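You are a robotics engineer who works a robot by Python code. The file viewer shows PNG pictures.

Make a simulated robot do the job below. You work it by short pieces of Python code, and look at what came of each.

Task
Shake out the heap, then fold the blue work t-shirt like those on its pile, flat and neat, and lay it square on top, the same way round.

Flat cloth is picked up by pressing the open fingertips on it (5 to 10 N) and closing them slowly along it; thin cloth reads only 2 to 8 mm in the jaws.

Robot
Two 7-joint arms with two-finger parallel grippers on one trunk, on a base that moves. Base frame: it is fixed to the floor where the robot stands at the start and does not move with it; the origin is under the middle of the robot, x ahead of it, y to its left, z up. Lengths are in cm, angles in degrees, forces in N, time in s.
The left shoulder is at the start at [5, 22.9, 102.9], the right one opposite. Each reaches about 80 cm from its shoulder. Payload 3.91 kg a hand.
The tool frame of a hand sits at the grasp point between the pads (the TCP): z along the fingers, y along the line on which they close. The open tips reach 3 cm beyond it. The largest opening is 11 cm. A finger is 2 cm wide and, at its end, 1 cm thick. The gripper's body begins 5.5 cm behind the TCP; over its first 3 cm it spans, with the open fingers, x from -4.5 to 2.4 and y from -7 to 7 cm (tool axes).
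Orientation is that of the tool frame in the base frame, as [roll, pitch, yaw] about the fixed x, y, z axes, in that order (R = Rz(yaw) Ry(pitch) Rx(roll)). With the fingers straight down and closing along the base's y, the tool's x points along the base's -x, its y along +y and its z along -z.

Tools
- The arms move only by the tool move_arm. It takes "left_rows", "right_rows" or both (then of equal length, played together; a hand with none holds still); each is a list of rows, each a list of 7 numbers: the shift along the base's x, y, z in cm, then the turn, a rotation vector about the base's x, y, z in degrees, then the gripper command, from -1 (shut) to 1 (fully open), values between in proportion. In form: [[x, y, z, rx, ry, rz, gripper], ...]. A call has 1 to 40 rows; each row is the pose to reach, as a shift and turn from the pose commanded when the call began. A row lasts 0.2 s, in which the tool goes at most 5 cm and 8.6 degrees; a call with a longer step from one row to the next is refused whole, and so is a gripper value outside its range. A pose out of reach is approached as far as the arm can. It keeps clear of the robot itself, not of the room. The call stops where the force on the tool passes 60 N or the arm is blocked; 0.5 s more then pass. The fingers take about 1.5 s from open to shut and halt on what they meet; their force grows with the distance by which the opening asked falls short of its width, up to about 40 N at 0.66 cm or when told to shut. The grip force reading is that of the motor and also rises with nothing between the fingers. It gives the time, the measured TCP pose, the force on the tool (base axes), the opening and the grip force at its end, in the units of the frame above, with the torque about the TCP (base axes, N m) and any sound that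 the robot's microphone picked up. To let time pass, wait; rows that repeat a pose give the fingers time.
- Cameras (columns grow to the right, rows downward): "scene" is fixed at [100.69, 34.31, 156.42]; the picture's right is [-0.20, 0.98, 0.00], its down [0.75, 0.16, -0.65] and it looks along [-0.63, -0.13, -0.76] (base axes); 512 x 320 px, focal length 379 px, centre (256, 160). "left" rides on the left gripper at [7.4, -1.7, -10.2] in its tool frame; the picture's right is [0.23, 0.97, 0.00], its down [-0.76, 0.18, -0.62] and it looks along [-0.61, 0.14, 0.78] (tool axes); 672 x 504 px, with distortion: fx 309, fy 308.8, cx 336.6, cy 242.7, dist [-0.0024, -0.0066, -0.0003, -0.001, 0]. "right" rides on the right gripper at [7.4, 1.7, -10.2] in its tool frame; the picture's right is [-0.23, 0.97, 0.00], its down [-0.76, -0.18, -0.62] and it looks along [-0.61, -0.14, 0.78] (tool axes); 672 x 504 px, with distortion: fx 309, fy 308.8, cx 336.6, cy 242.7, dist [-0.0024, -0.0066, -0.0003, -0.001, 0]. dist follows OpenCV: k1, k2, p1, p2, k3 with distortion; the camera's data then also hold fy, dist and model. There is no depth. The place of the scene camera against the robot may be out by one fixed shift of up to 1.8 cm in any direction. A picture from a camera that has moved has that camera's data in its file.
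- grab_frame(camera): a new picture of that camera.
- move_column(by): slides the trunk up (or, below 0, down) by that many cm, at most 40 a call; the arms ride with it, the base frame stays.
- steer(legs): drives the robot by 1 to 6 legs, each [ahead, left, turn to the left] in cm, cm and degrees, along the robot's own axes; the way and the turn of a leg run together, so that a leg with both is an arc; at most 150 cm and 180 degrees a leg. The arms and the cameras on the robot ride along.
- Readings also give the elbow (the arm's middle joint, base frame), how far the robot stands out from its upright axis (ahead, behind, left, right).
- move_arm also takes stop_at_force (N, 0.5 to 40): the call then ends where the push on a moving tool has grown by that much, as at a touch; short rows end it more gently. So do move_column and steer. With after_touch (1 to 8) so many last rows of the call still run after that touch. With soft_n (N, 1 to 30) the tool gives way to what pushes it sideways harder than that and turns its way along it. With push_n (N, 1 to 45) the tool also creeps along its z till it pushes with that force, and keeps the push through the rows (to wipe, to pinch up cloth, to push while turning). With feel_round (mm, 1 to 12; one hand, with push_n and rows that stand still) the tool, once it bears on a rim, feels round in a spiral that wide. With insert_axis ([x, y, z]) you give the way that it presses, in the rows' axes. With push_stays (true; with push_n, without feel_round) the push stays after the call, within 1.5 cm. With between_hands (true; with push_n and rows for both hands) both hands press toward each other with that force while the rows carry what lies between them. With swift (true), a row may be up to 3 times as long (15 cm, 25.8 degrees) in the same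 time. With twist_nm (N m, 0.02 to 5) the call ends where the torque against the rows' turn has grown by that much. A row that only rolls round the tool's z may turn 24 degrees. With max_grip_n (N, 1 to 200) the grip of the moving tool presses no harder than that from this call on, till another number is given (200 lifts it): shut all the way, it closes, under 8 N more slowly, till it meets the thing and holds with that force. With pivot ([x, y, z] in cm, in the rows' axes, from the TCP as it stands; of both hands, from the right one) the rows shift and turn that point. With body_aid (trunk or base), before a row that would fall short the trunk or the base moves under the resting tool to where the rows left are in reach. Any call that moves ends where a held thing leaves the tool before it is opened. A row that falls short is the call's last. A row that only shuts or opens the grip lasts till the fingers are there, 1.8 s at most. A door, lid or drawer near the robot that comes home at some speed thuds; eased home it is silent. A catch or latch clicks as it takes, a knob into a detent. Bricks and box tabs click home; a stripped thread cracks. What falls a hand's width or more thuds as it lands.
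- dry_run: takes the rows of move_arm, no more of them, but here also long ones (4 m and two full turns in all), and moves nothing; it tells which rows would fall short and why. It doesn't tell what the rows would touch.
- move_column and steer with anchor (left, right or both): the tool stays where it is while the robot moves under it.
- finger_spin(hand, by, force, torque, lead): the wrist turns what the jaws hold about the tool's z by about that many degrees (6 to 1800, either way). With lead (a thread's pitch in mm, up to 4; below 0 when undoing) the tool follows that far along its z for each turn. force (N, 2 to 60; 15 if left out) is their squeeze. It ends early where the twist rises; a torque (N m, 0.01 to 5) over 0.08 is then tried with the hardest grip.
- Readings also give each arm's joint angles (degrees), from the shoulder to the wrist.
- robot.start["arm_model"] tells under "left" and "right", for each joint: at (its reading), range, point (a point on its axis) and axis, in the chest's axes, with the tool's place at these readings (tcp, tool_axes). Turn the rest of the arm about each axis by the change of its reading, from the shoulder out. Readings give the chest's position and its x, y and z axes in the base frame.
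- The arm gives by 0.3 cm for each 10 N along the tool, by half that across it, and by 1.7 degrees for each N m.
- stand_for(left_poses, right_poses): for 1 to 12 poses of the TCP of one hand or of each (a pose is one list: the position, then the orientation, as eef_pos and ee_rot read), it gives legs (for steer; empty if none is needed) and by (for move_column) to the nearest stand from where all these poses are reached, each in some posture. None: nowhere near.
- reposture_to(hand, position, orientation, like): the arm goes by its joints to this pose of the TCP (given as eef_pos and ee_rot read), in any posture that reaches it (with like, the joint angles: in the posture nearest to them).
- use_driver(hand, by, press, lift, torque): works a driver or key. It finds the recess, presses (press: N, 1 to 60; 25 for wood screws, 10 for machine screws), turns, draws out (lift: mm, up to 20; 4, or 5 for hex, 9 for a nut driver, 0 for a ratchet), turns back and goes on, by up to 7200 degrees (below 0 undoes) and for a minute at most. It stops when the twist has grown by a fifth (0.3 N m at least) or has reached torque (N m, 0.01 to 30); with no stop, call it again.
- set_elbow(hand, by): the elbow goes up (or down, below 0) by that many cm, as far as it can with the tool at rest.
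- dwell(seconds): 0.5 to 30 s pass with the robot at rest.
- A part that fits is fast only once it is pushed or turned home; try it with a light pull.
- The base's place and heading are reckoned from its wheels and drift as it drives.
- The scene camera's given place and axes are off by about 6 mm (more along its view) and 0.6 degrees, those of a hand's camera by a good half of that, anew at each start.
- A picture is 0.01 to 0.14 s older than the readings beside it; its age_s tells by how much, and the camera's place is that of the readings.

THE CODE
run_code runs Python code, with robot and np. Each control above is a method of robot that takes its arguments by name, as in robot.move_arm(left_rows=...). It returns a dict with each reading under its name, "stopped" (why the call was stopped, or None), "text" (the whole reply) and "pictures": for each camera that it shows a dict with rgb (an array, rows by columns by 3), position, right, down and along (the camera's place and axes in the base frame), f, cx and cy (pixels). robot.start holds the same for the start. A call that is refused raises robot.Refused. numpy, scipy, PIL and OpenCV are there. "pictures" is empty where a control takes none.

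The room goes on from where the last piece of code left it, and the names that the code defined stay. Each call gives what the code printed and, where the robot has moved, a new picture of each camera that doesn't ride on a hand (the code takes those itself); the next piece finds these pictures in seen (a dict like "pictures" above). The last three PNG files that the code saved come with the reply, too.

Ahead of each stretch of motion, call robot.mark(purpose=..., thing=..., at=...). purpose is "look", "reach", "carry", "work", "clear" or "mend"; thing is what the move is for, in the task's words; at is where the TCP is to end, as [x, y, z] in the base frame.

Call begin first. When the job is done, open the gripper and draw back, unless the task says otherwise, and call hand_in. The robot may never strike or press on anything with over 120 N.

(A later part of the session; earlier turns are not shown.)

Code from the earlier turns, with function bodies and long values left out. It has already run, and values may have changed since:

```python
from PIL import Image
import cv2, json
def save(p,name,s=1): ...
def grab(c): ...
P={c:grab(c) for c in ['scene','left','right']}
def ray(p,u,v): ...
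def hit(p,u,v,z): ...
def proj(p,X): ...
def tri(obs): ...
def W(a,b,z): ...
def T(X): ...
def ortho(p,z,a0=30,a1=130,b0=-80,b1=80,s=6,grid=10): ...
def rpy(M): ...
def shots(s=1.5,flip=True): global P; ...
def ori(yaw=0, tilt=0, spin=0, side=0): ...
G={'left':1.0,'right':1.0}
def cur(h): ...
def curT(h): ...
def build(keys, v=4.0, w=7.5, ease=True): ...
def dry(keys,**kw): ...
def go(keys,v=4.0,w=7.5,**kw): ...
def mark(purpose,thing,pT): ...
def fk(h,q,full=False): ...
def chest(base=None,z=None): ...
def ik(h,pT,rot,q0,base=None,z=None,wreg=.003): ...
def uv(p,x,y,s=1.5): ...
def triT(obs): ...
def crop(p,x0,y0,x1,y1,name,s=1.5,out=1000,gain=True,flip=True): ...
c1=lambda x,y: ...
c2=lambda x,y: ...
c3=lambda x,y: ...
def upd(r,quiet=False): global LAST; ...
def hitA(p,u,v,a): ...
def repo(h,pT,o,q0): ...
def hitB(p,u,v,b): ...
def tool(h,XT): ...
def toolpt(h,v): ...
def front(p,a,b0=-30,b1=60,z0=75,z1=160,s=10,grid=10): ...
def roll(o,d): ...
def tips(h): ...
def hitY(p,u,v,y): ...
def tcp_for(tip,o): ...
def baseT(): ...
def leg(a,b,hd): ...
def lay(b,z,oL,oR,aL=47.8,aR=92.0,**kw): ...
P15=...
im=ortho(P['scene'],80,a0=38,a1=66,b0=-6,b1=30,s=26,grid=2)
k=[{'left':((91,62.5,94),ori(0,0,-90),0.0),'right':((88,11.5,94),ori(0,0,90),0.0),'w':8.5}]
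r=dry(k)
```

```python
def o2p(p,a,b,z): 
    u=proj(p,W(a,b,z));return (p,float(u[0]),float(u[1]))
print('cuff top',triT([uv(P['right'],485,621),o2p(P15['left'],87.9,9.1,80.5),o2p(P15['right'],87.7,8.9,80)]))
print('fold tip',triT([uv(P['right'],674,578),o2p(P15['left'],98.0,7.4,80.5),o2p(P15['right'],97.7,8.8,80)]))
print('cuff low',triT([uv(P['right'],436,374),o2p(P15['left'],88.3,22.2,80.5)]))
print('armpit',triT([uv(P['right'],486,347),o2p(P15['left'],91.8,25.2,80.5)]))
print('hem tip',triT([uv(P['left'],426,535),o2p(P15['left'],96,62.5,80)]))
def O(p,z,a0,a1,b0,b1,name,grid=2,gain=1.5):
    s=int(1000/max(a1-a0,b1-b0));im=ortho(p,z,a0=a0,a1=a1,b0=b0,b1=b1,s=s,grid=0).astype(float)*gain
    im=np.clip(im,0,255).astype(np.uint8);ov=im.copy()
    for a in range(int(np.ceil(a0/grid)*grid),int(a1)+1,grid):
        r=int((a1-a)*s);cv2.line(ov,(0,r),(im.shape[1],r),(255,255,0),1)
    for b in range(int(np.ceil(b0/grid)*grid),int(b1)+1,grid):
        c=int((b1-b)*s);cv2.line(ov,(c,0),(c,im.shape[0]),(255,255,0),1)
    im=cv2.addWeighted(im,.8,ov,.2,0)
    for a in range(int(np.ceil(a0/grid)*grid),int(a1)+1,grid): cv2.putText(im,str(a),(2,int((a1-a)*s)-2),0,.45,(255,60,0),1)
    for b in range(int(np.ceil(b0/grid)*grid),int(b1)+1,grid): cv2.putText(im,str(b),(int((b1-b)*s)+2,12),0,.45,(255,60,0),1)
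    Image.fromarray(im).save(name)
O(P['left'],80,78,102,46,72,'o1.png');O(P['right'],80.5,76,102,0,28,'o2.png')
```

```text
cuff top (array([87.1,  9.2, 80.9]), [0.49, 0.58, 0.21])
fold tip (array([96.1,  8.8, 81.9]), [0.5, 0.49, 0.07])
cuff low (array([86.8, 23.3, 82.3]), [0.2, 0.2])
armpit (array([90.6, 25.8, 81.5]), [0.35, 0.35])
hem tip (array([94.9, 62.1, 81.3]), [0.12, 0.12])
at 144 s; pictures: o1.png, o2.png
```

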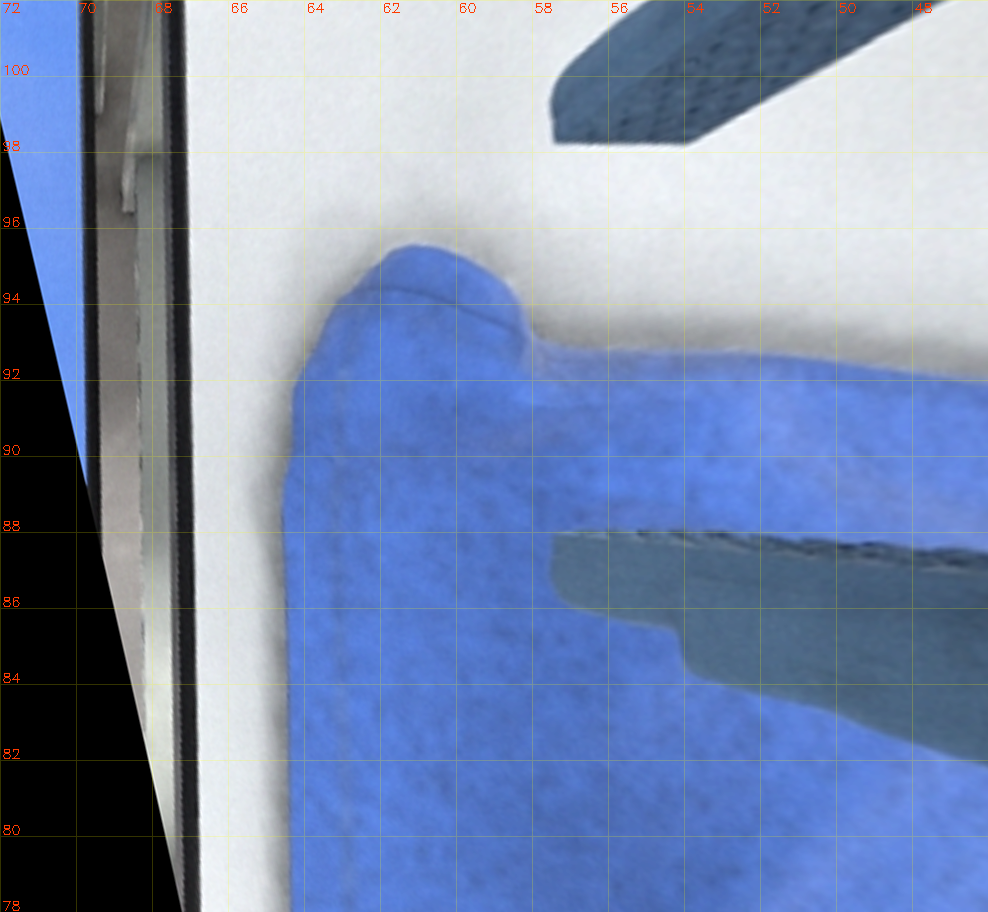

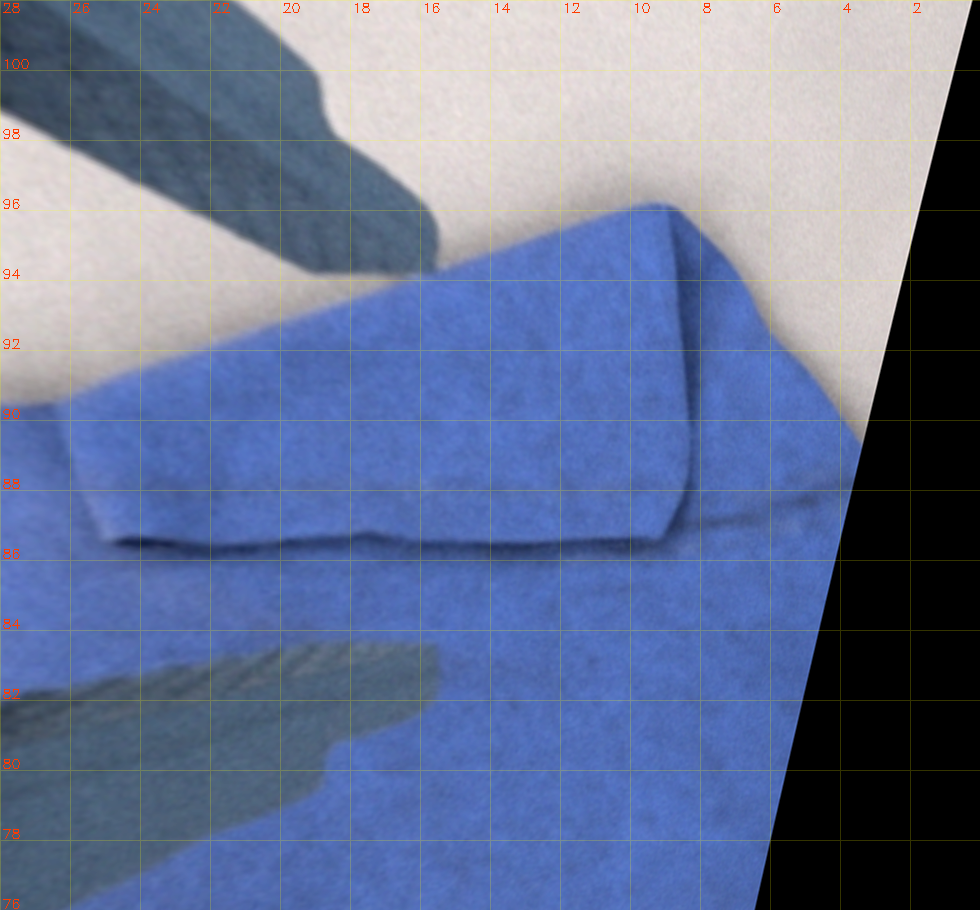

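```python
gv=lambda gap: gap/5.51-1
mark('reach','blue work t-shirt: far hem corner',(94,61.5,82.6))
k=[{'left':((93.9,61.5,84.6),None,gv(4.8)),'right':((87.7,11.2,86),None,gv(4.6)),'v':3}]
r=dry(k);assert 'every row' in r['text']
go(k)
go([{'left':(None,None,None),'n':5}],push_n=6)
shots();
```

```text
DRY: every row is in reach
t 145.2 stopped None
  left T [93.9 61.5 84.6] rpy [179.9, 0.2, 109.2] F [0.0, 0.3, 0.3] gap 4.79 gf 0.0 J [89.3, 26.2, -110.6, 46.6, 104.5, -74.4, -68.8]
  right T [87.7 11.3 86. ] rpy [179.9, -0.1, -70.8] F [0.1, 0.3, -0.1] gap 4.61 gf 0.1 J [88.4, 31.3, -101.7, 64.5, 94.2, -78.3, -59.8]
  base [30.9 37.3] 16.5 chest z 112.11
  > left joints allow a turn about the tool's z of: [100.0, -240.0]
  > right joints allow a turn about the tool's z of: [230.0, -110.0]
t 146.5 stopped None
  left T [93.8 61.5 83.6] rpy [179.9, 0.2, 109.3] F [-0.1, 0.2, 4.4] gap 4.79 gf 0.0 J [88.1, 25.8, -110.4, 45.7, 104.1, -73.6, -69.1]
  right T [87.7 11.2 86. ] rpy [179.9, -0.1, -70.8] F [-0.1, 0.1, 0.0] gap 4.61 gf 0.1 J [88.4, 31.3, -101.6, 64.5, 94.2, -78.3, -59.8]
  base [30.9 37.3] 16.5 chest z 112.12
  > left_mean force: [0.36, 0.19, 0.9]
  > right_mean force: [-0.11, 0.05, 0.13]
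  > left joints allow a turn about the tool's z of: [100.0, -240.0]
at 147 s; pictures: scene, l.png, r.png
```

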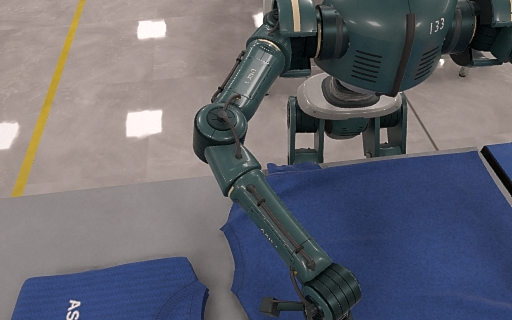

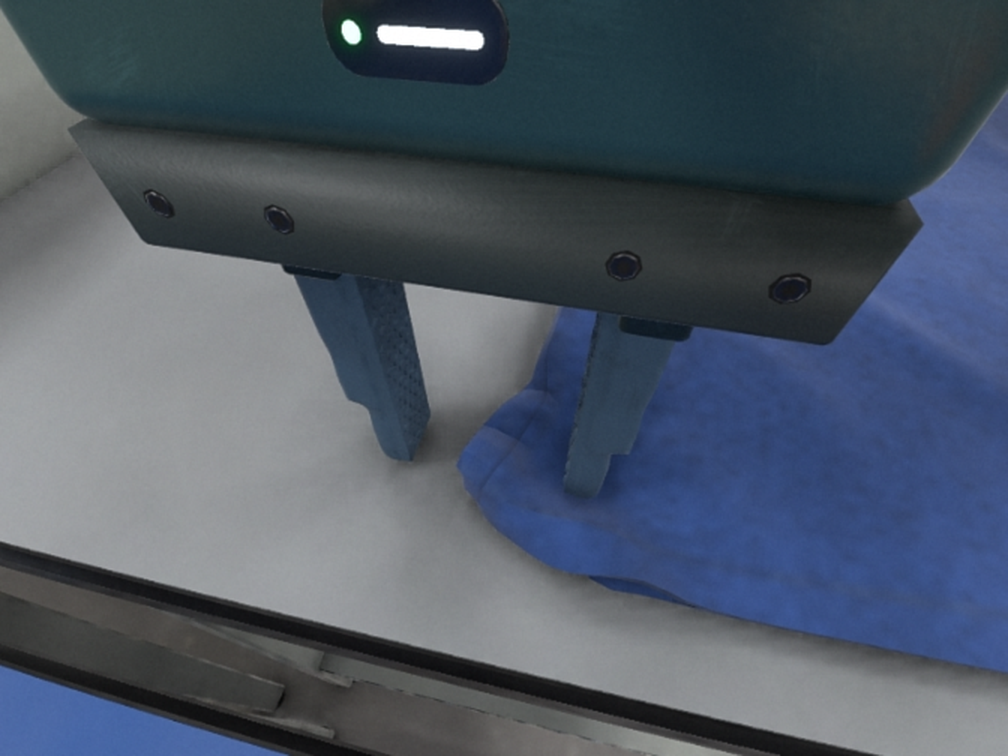

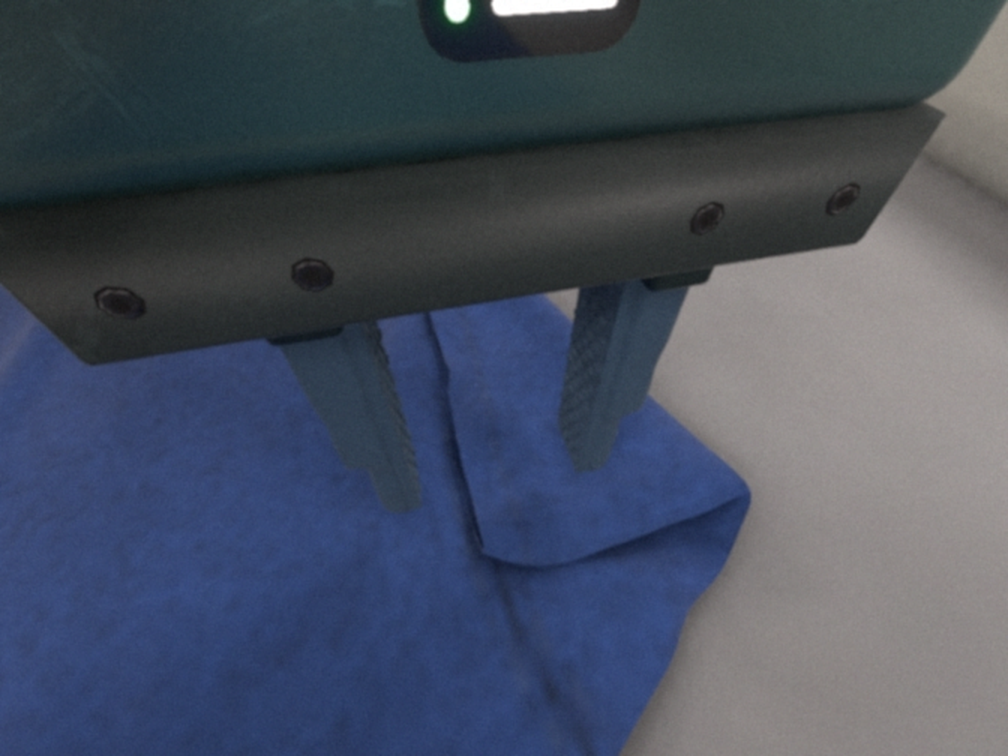

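```python
def pinch(h,shift,n=10,push=6,pre=2):
    d=W(*shift);g0=G[h]
    rows=[[0,0,0,0,0,0,g0]]*pre+[[*map(float,d*i/n),0,0,0,float(g0+(-1-g0)*i/n)] for i in range(1,n+1)]+[[*map(float,d),0,0,0,-1]]*2
    r=robot.move_arm(**{h+'_rows':rows},**({'push_n':push} if push else {}));G[h]=-1;return upd(r)
pinch('left',(-2.0,0,0))
mark('reach','blue work t-shirt: far cuff',(87.5,11,84))
go([{'right':((87.4,11.0,83.0),None,None),'v':0.4}],stop_at_force=2)
shots();
```

```text
t 149.5 stopped None
  left T [92.1 61.4 83.6] rpy [179.5, 0.1, 109.4] F [4.3, 1.1, 6.2] gap 0.4 gf 4.4 J [89.5, 30.3, -110.8, 55.5, 101.8, -71.9, -63.7]
  right T [87.7 11.2 86. ] rpy [179.9, -0.1, -70.8] F [-0.1, 0.1, 0.0] gap 4.61 gf 0.1 J [88.4, 31.3, -101.6, 64.5, 94.2, -78.3, -59.8]
  base [30.9 37.3] 16.5 chest z 112.11
  > left_mean force: [4.26, 1.23, 6.39]
  > right_mean force: [-0.05, 0.02, 0.15]
  > left joints allow a turn about the tool's z of: [100.0, -240.0]
t 151.9 stopped stopped in row 8 (right hand): the force on the tool changed by as much as was asked; the commanded pose now lies on the row's line, as far along as the tool got
  left T [92.  61.5 83.6] rpy [179.5, 0.2, 109.4] F [1.0, -0.2, 1.2] gap 0.4 gf 4.4 J [89.6, 30.6, -110.8, 55.8, 101.8, -72.0, -63.5]
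  right T [87.4 11.  83.2] rpy [180.0, -0.1, -70.8] F [-0.2, 0.2, 1.3] gap 4.61 gf 0.0 J [85.4, 31.3, -101.7, 64.0, 92.6, -75.7, -60.0]
  base [30.9 37.3] 16.5 chest z 112.1
  > right joints allow a turn about the tool's z of: [230.0, -110.0]
  > stopped in row 8 (right hand): the force on the tool changed by as much as was asked; the commanded pose now lies on the row's line, as far along as the tool got
at 152 s; pictures: scene, l.png, r.png
```

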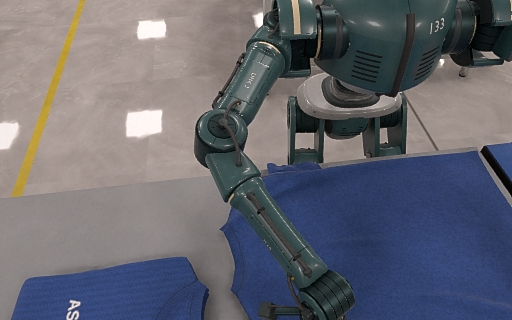

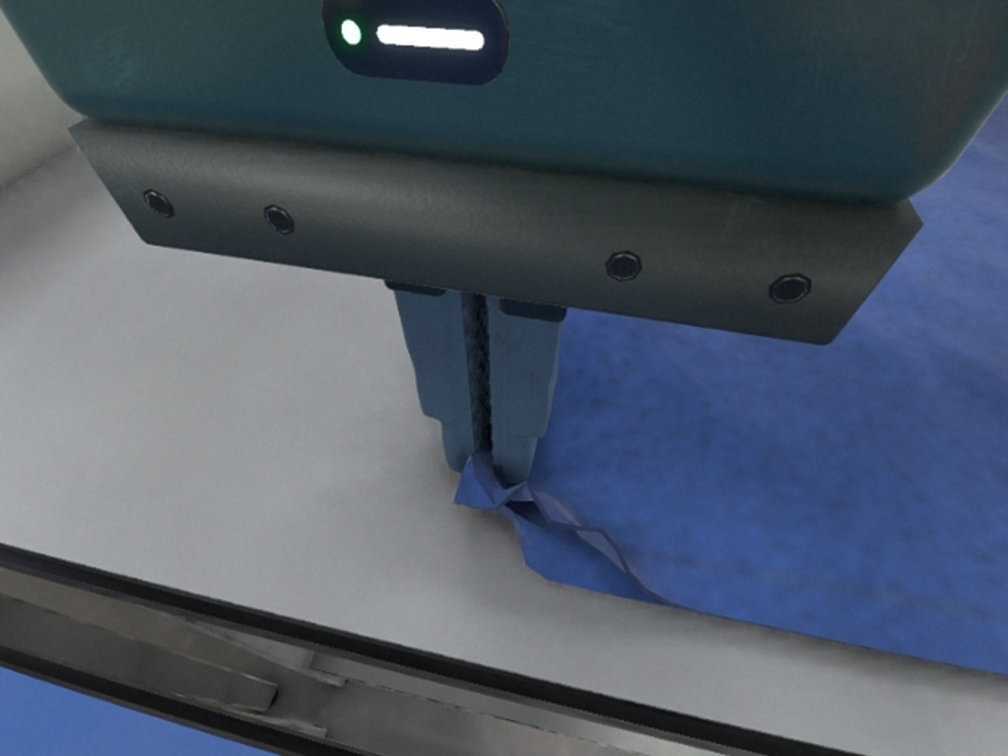

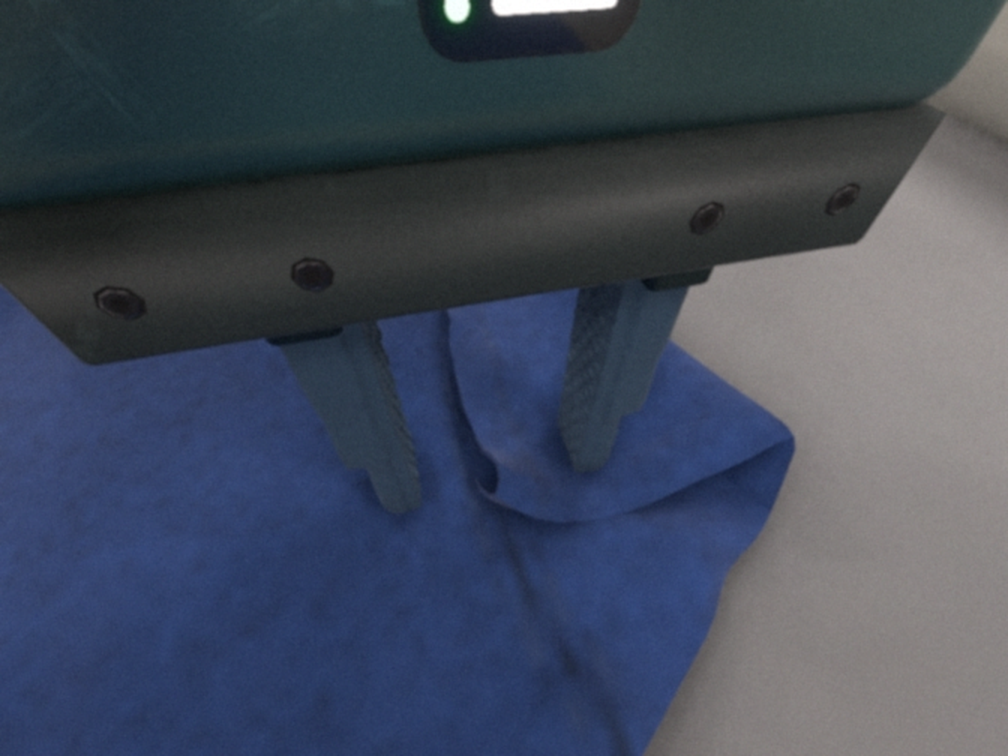

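```python
p,q=cur('right');print(T(q.apply([0,1,0])))
far=np.array(toolpt('right',[0,-2.3,3]));print(far)
o=ori(0,-6,90)
def tcp_f(pt,o,v): return tuple(np.array(pt)-T(o.apply(v)))
far[2]-=0.05
k=[{'right':(tcp_f(far,o,[0,-2.3,3]),o,gv(4.6)),'left':(None,None,-1),'n':2},{'right':(tcp_f(far+[0,0,0.1],o,[0,-0.3,3]),o,gv(0.6)),'n':8},{'right':(None,None,-1),'n':3}]
go(k)
shots();
```

```text
[-9.99993908e-01  3.49065142e-03  1.22298005e-16]
[89.69472991 11.01367259 80.19000457]
t 156.1 stopped None
  left T [92.  61.4 83.6] rpy [179.6, 0.2, 109.4] F [0.5, 0.5, 2.4] gap 0.4 gf 4.3 J [89.5, 30.4, -110.7, 55.5, 101.8, -72.1, -63.7]
  right T [89.6 11.  83.3] rpy [174.3, 0.3, -70.4] F [0.1, -0.1, 2.3] gap 0.22 gf 40.0 J [83.7, 21.9, -99.7, 44.6, 96.7, -82.7, -70.8]
  base [30.9 37.3] 16.5 chest z 112.11
  > left_mean force: [0.76, 0.05, 1.34]
  > right_mean force: [0.05, -0.14, 2.54]
  > left joints allow a turn about the tool's z of: [100.0, -240.0]
  > right joints allow a turn about the tool's z of: [240.0, -100.0]
at 156 s; pictures: scene, l.png, r.png
```

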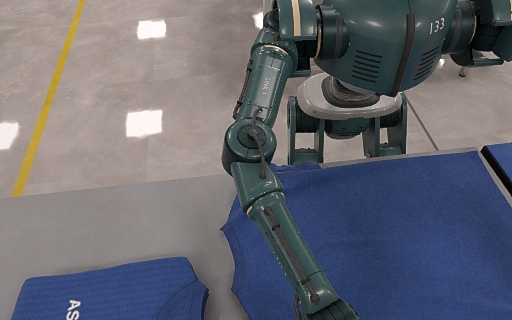

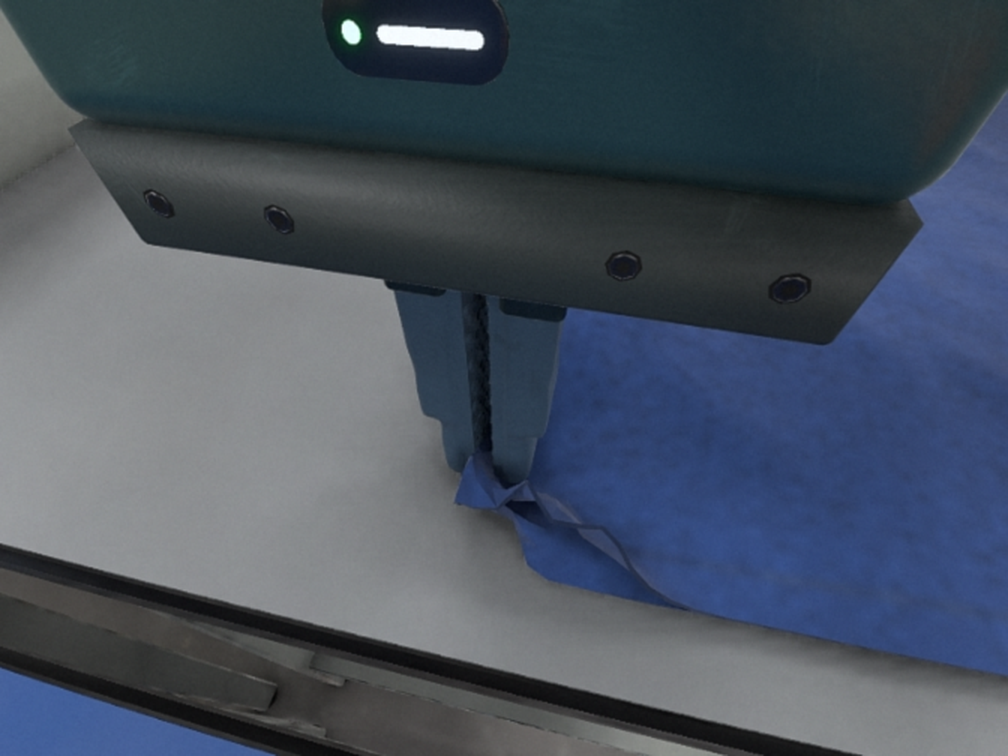

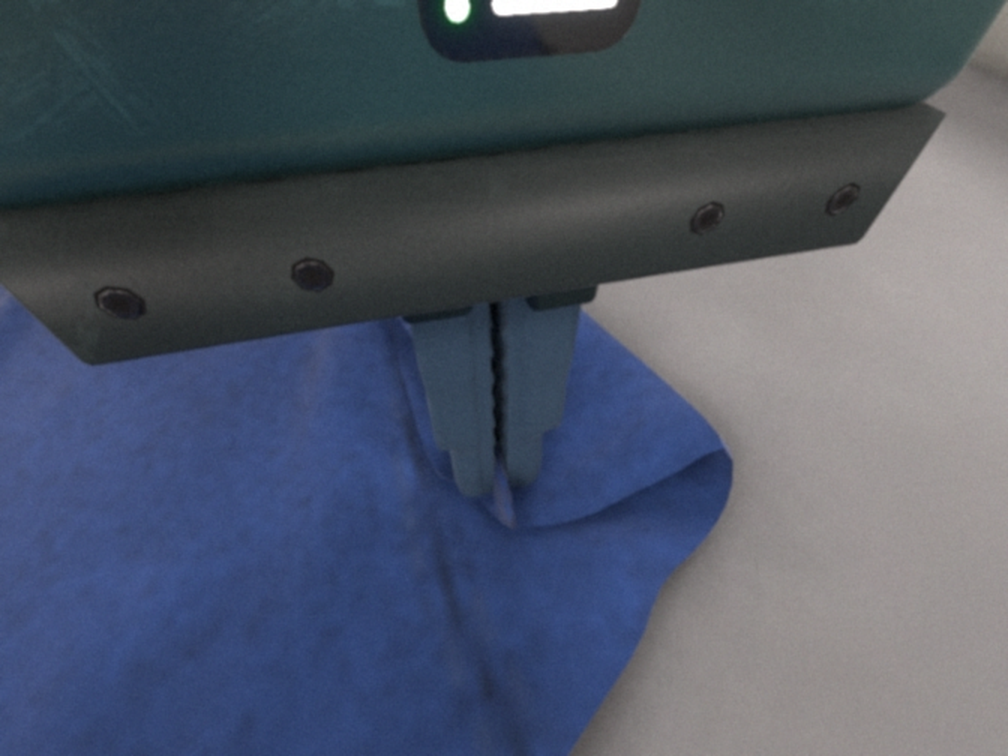

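```python
def TP(tip,o,g=-1): return (tcp_f(tip,o,[0,0,3]),o,g)
def tip3(h): return np.array(toolpt(h,[0,0,3])).round(1)
k=[{'left':TP((91.8,61.8,83),ori(0,0,-90)),'right':TP((90.5,12,87),ori(0,0,90)),'v':2.5},
   {'left':TP((89.5,62.3,86.5),ori(0,0,-90)),'right':TP((91.5,14.3,95),ori(0,3,90)),'v':2.5}]
r=dry(k);assert 'every row' in r['text']
mark('work','blue work t-shirt: fold the far side in',(64.8,15.5,84))
go(k,max_grip_n=200)
shots();
```

```text
DRY: every row is in reach
t 158.0 stopped None
  left T [89.5 62.3 89.4] rpy [-179.9, 0.1, 109.3] F [0.2, 0.1, -0.4] gap 0.29 gf 39.7 J [96.4, 37.6, -109.5, 68.0, 100.9, -77.6, -58.9]
  right T [91.4 14.3 97.9] rpy [-177.5, -0.2, -70.7] F [-0.1, -0.1, -0.1] gap 0.22 gf 40.2 J [97.5, 23.2, -96.1, 53.9, 96.1, -89.4, -62.3]
  base [30.9 37.3] 16.5 chest z 112.24
  > left joints allow a turn about the tool's z of: [110.0, -240.0]
  > right joints allow a turn about the tool's z of: [230.0, -110.0]
at 158 s; pictures: scene, l.png, r.png
```

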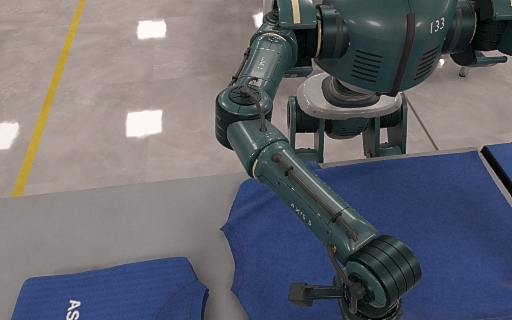

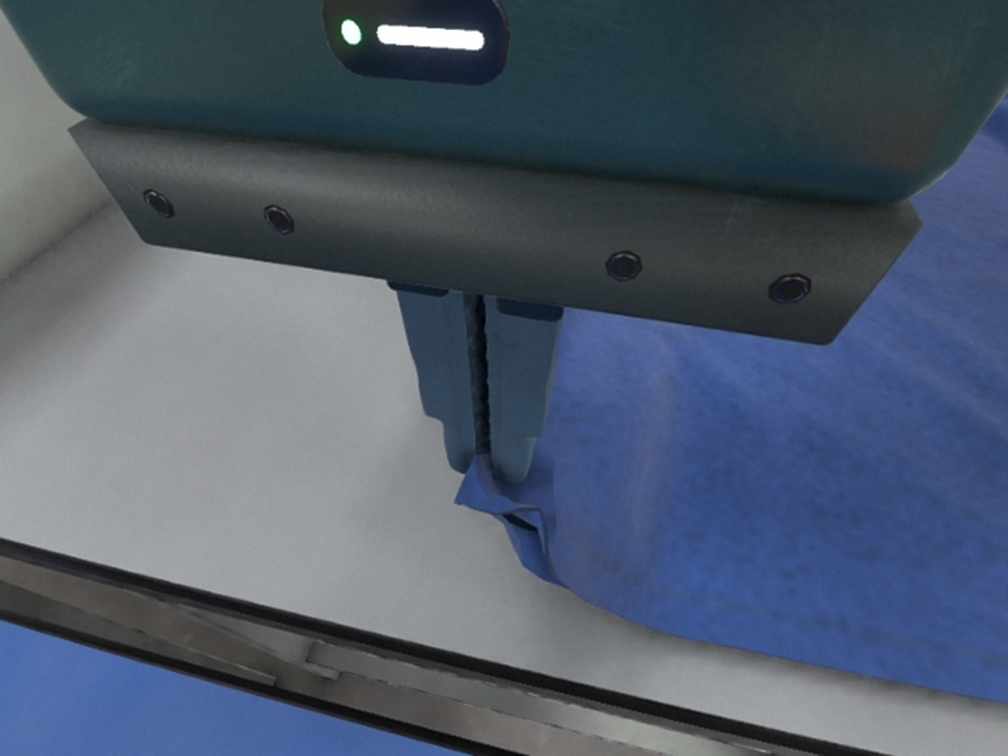

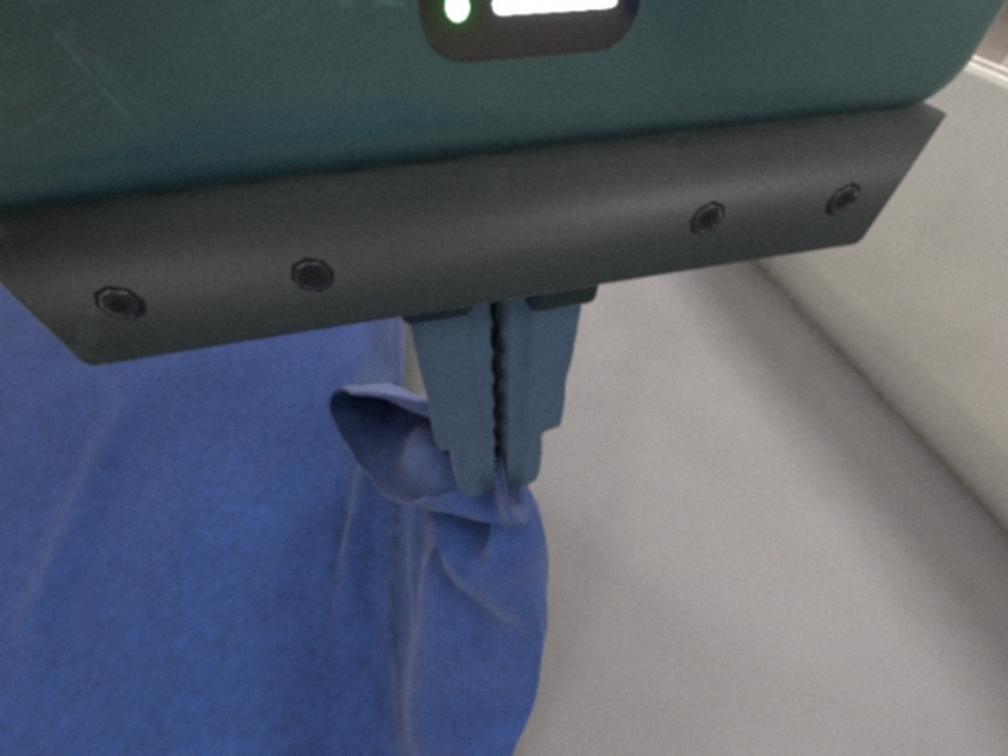

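```python
k=[{'left':TP((85,62.4,88.3),ori(0,5,-90)),'right':TP((84,15,97.8),ori(0,8,90)),'v':2.5},
   {'left':TP((81,62.4,87.7),ori(0,15,-90)),'right':TP((76,15.3,96.3),ori(0,15,90)),'v':2.5},
   {'left':TP((78,62.4,85.6),ori(0,25,-90)),'right':TP((69,15.5,91),ori(0,25,90)),'v':2.5},
   {'left':TP((76.6,62.4,83.3),ori(0,32,-90)),'right':TP((65.3,15.5,84),ori(0,32,90)),'v':2.5}]
r=dry(k);assert 'every row' in r['text']
go(k)
shots();O(P['scene'],81,40,95,-10,70,'o1.png',grid=5,gain=1.3)
```

```text
DRY: right hand would fall short: row 15, 16 (row 15: joint 4 at its end (1 is at the shoulder); short by 2.0 cm and 2.0 degrees; the last pose is in reach with the trunk moved by 5.0 cm; with body_aid the robot looks for a place from which the rows are in reach)
Traceback (most recent call last):
  File "code59", line 6, in <module>
    r=dry(k);assert 'every row' in r['text']
                    ^^^^^^^^^^^^^^^^^^^^^^^^
AssertionError
at 159 s; pictures: scene
```

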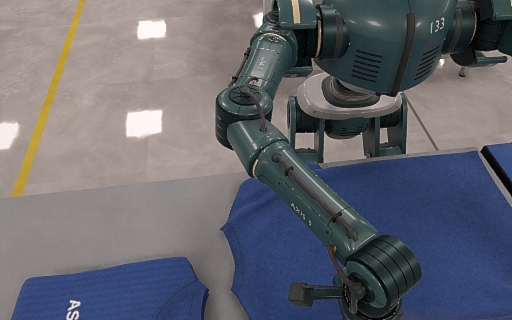

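```python
k=[{'left':TP((85,62.4,88.3),ori(0,5,-90)),'right':TP((84,15,97.8),ori(0,6,90)),'v':2.5},
   {'left':TP((81,62.4,87.7),ori(0,15,-90)),'right':TP((76,15.3,96.3),ori(0,10,90)),'v':2.5},
   {'left':TP((78,62.4,85.6),ori(0,25,-90)),'right':TP((69,15.5,91),ori(0,15,90)),'v':2.5},
   {'left':TP((76.6,62.4,83.3),ori(0,32,-90)),'right':TP((65.3,15.5,84),ori(0,20,90)),'v':2.5}]
r=dry(k);assert 'every row' in r['text']
go(k)
shots();O(P['scene'],81,40,95,-10,70,'o1.png',grid=5,gain=1.3)
```

```text
DRY: every row is in reach
t 162.5 stopped None
  left T [75.  62.4 85.9] rpy [147.8, -0.2, 109.7] F [0.7, -0.2, 0.0] gap 0.25 gf 39.5 J [97.5, 67.5, -121.0, 129.0, 42.4, -60.5, -8.8]
  right T [64.2 15.5 86.8] rpy [-159.8, 0.0, -70.4] F [0.3, -0.3, -0.1] gap 0.22 gf 39.9 J [90.9, 60.5, -110.3, 140.6, 54.3, -74.2, -6.2]
  base [30.9 37.3] 16.5 chest z 112.12
  > left joints allow a turn about the tool's z of: [170.0, -190.0]
  > right joints allow a turn about the tool's z of: [190.0, -180.0]
at 163 s; pictures: scene, l.png, r.png, o1.png
```

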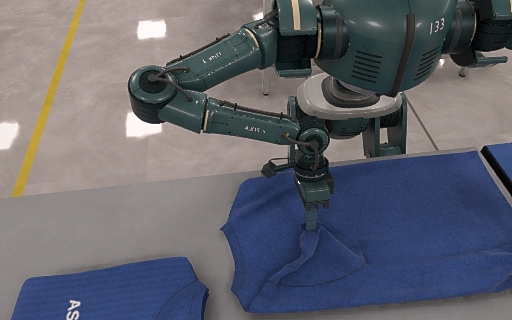

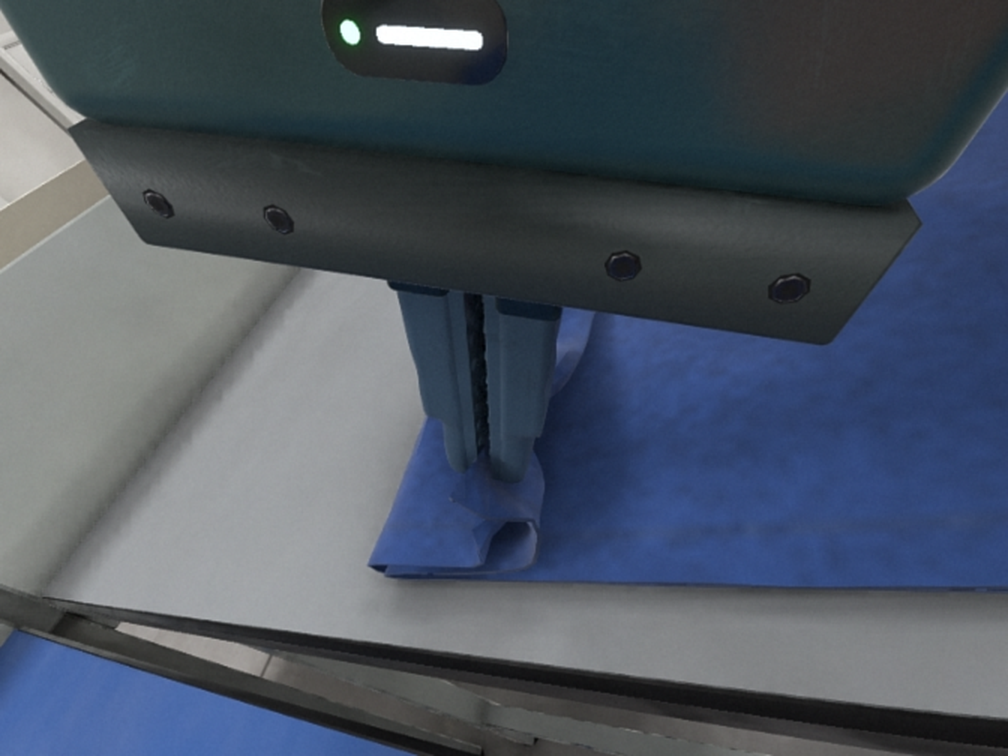

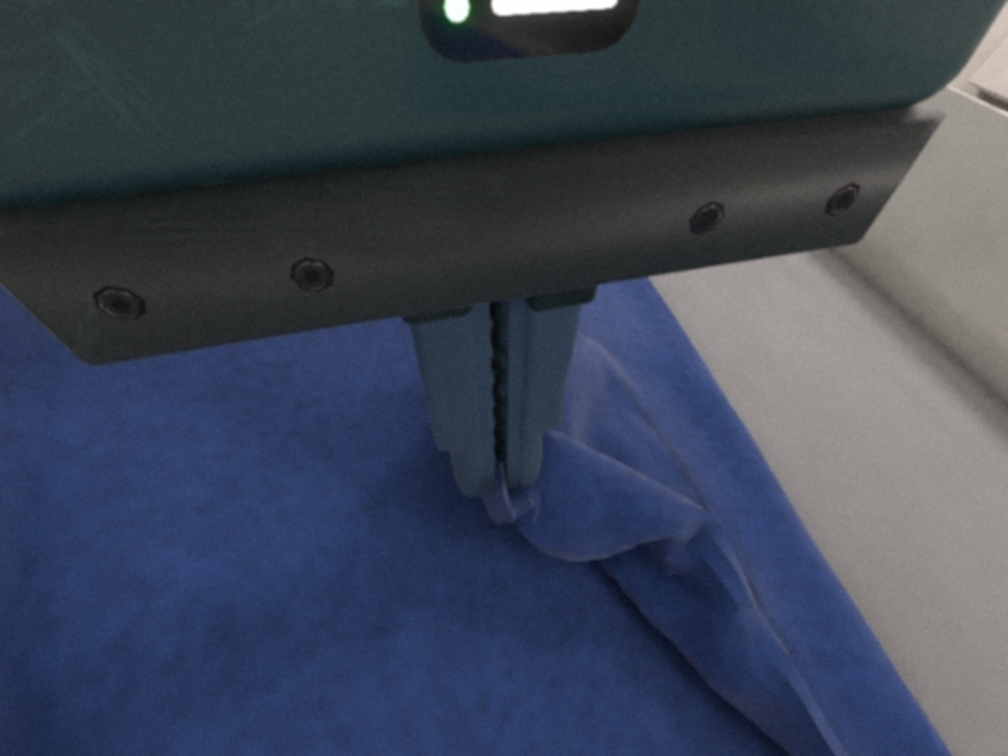

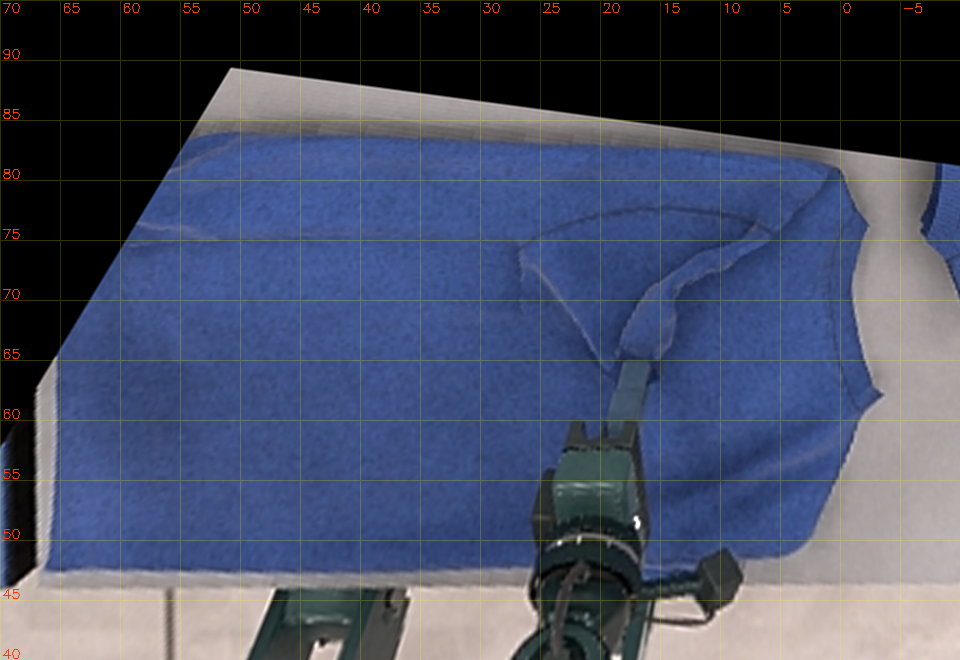

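```python
k=[{'left':TP((76.0,62.6,82.3),ori(0,35,-90)),'right':TP((64.8,14.3,82.0),ori(0,20,90)),'v':1.5},
   {'left':TP((75.6,62.6,82.8),ori(0,35,-90),gv(3)),'right':TP((64.5,14.3,82.4),ori(0,20,90),gv(3)),'n':4},
   {'left':TP((73,62.6,86),ori(0,28,-90),gv(4)),'right':TP((63,14.3,86),ori(0,14,90),gv(4)),'v':2},
   {'left':TP((70,62,97),ori(0,0,-90),gv(4.8)),'right':TP((62,14,97),ori(0,0,70),gv(4.8))}]
r=dry(k);assert 'every row' in r['text']
mark('clear','blue work t-shirt',(62,14,100))
go(k)
shots();O(P['scene'],81,40,95,-10,70,'o1.png',grid=5,gain=1.3)
```

```text
DRY: every row is in reach
t 166.3 stopped None
  left T [ 70.  62. 100.] rpy [-179.9, 0.3, 109.3] F [0.3, 0.1, 0.1] gap 4.82 gf 0.0 J [118.4, 64.0, -109.4, 120.0, 104.0, -89.4, -33.4]
  right T [62.  14.  99.9] rpy [179.9, 0.0, -90.6] F [0.2, 0.2, 0.0] gap 4.75 gf 0.1 J [109.4, 61.5, -95.9, 132.3, 104.4, -92.1, -2.3]
  base [30.9 37.3] 16.5 chest z 112.07
  > left joints allow a turn about the tool's z of: [140.0, -210.0]
  > right joints allow a turn about the tool's z of: [170.0, -170.0]
at 166 s; pictures: scene, l.png, r.png, o1.png
```

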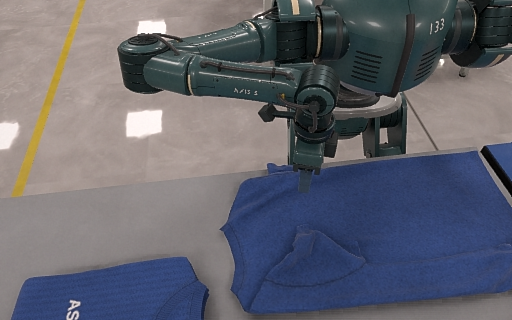

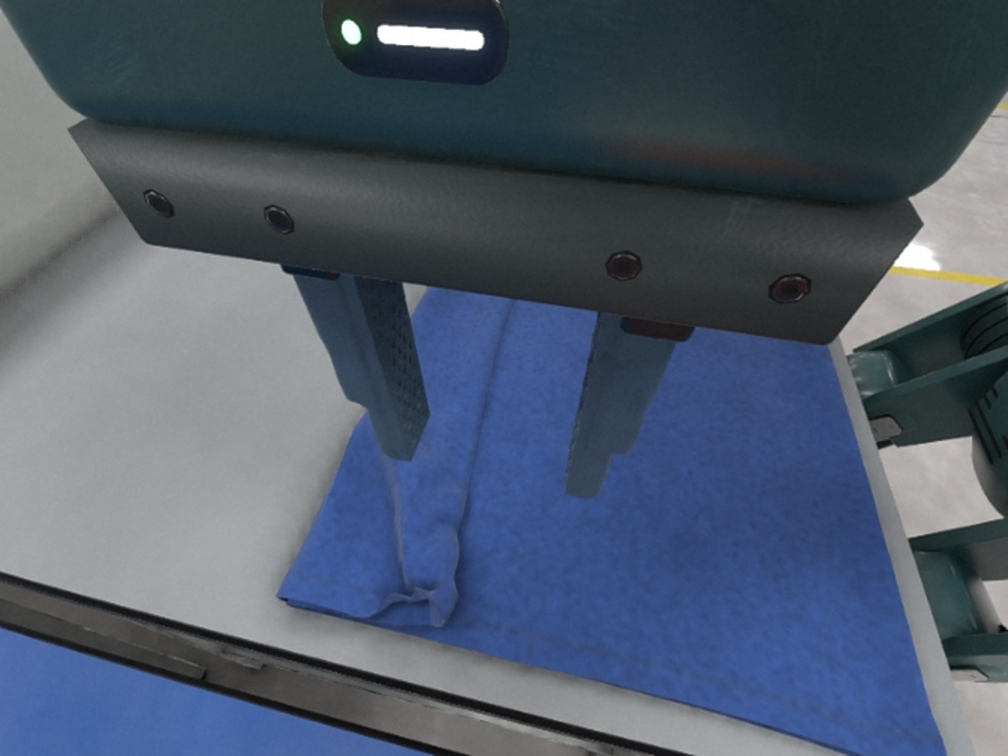

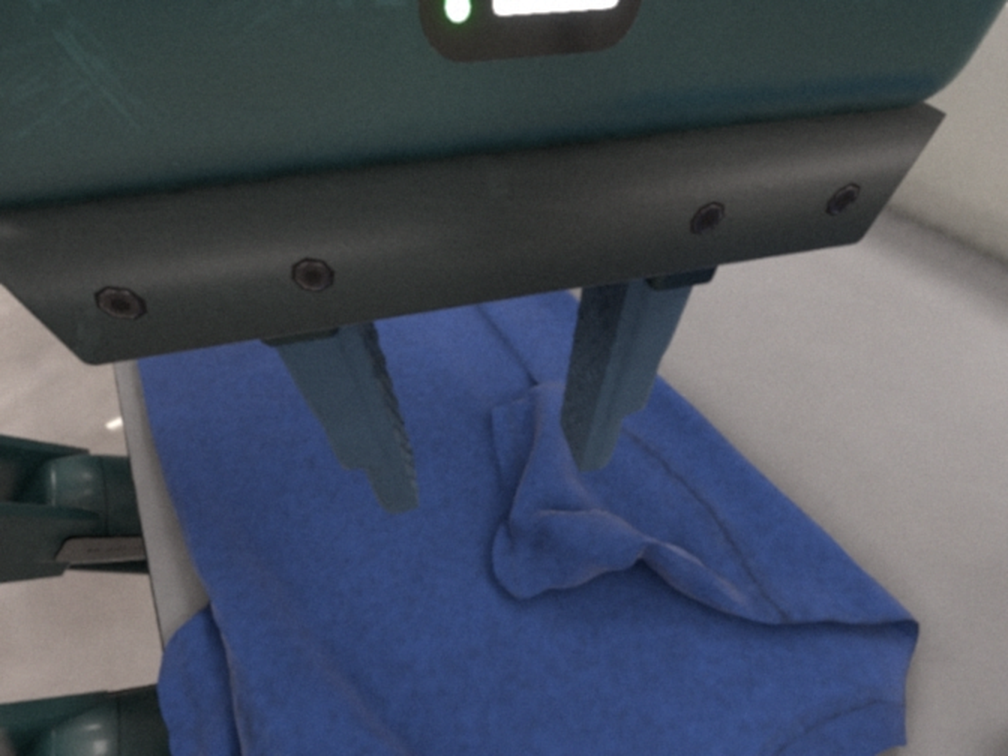

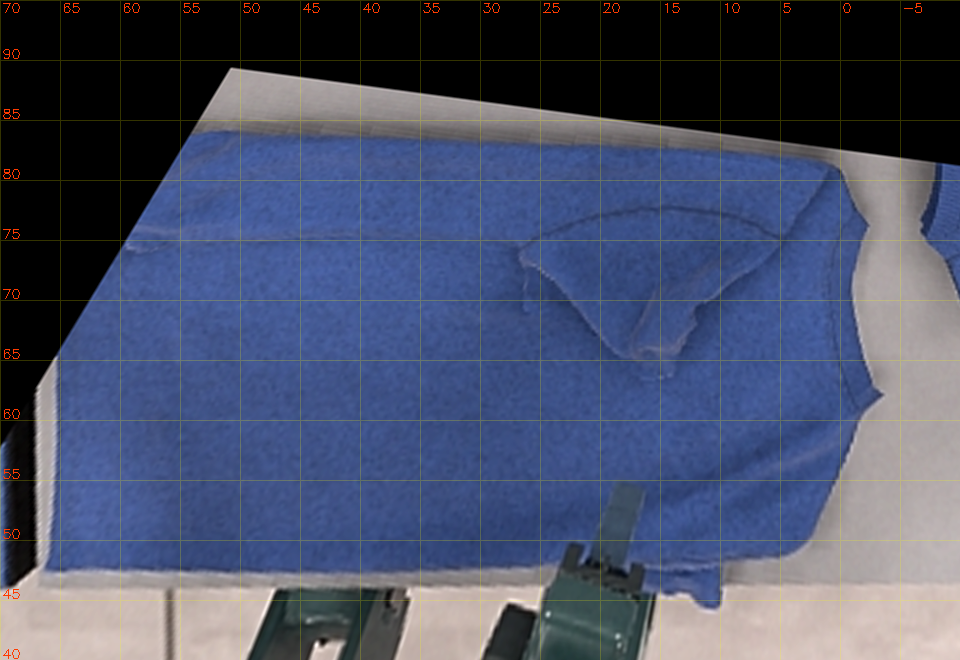

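```python
P17=P
crop(P['right'],440,340,940,700,'c2.png')
crop(P['left'],250,420,550,680,'c1.png')
O(P['left'],80.7,44,90,30,72,'o1.png')
```

```text
at 166 s; pictures: c2.png, c1.png, o1.png
```

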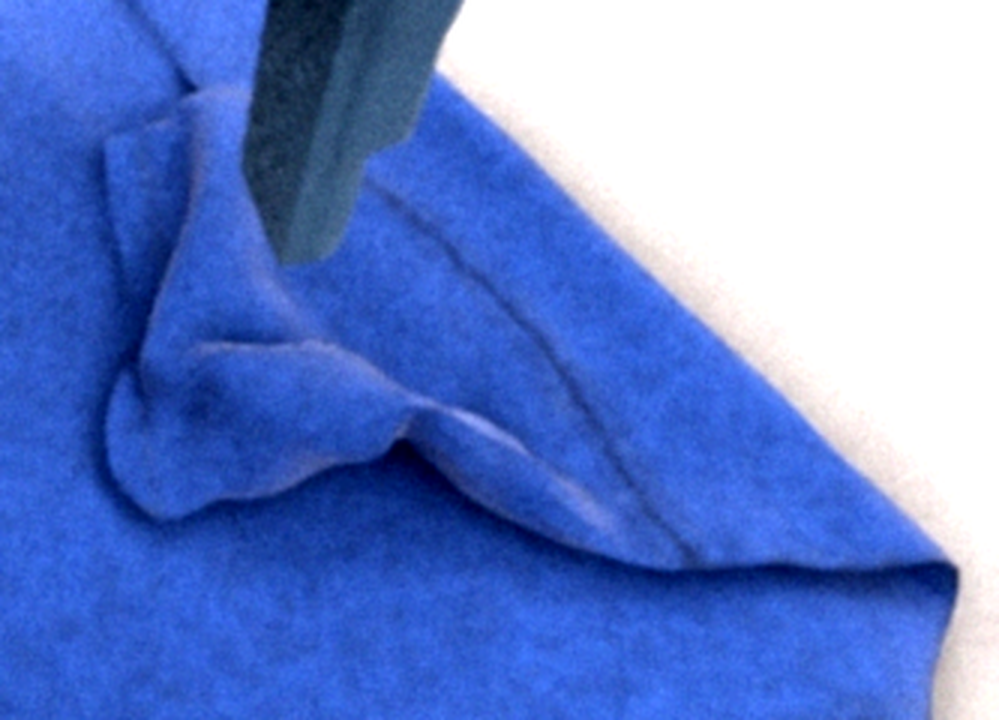

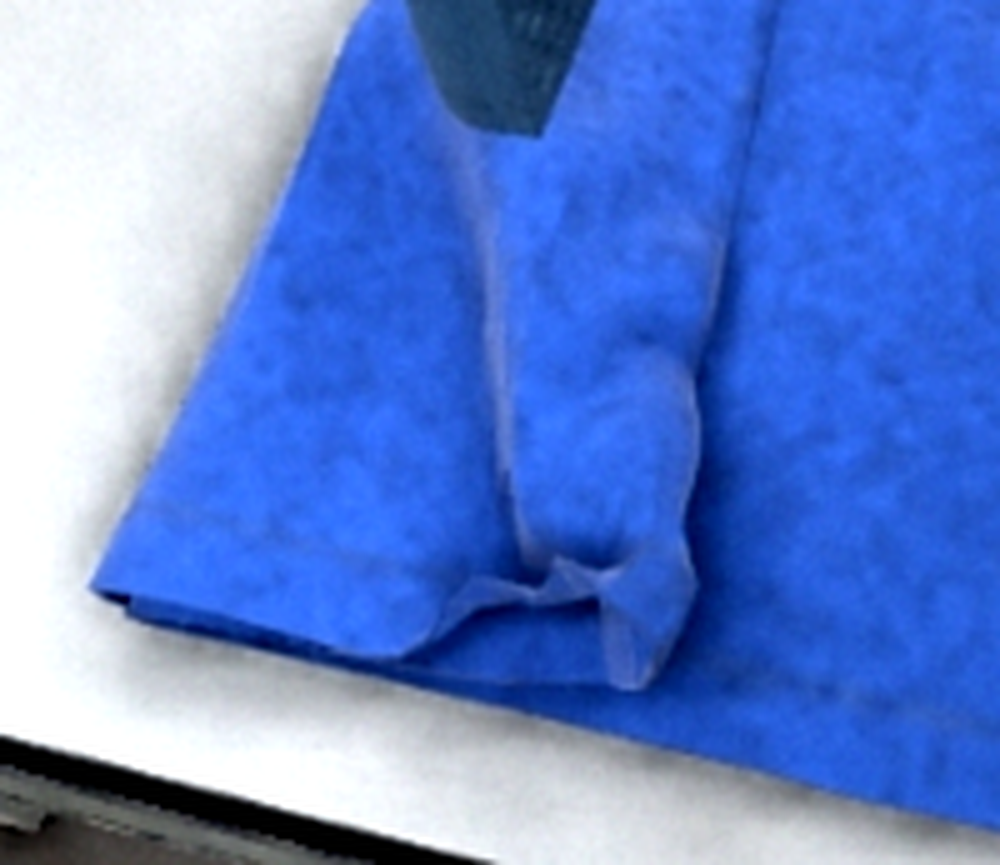

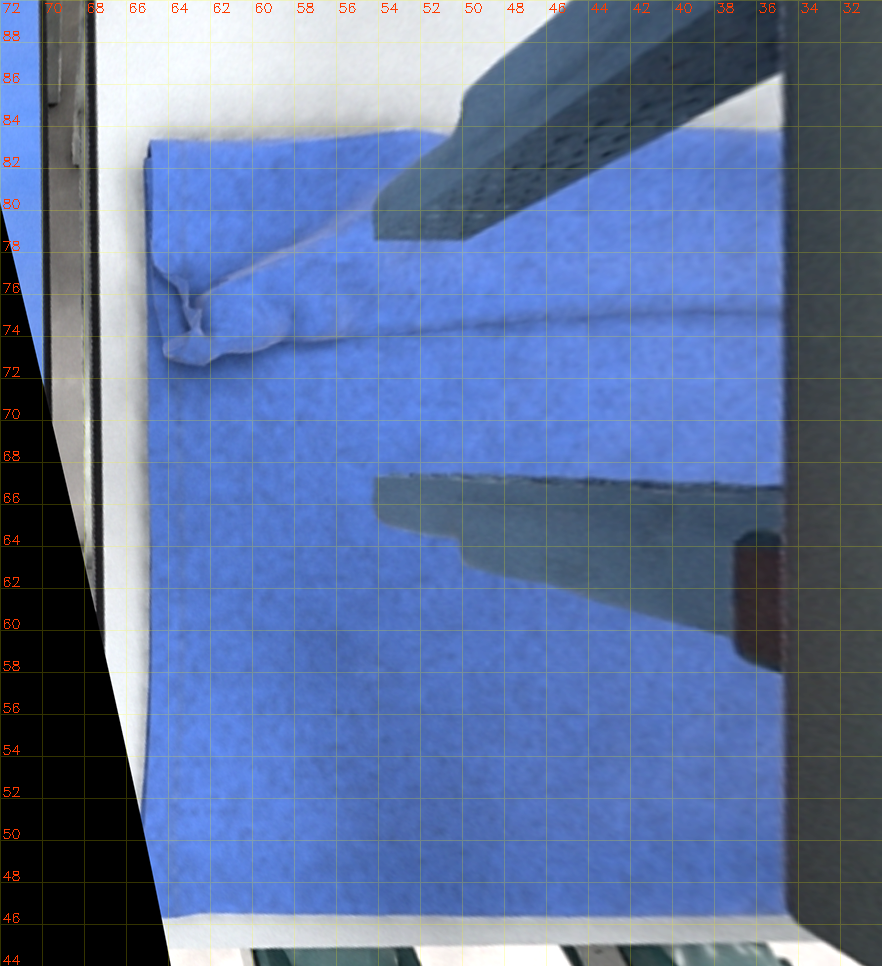

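```python
for z in(80.5,82.5):
    a=ortho(P['scene'],z,a0=58,a1=84,b0=0,b1=30,s=16,grid=2);b=ortho(P['right'],z,a0=58,a1=84,b0=0,b1=30,s=16,grid=2)
    im=np.clip((np.hstack([a,b]).astype(float)-15)*2,0,255).astype(np.uint8)
    if z==80.5: top=im
Image.fromarray(np.vstack([top,im])).save('o1.png')
crop(P['scene'],255,215,375,300,'c1.png',s=1,flip=False,gain=True)
```

```text
at 166 s; pictures: o1.png, c1.png
```

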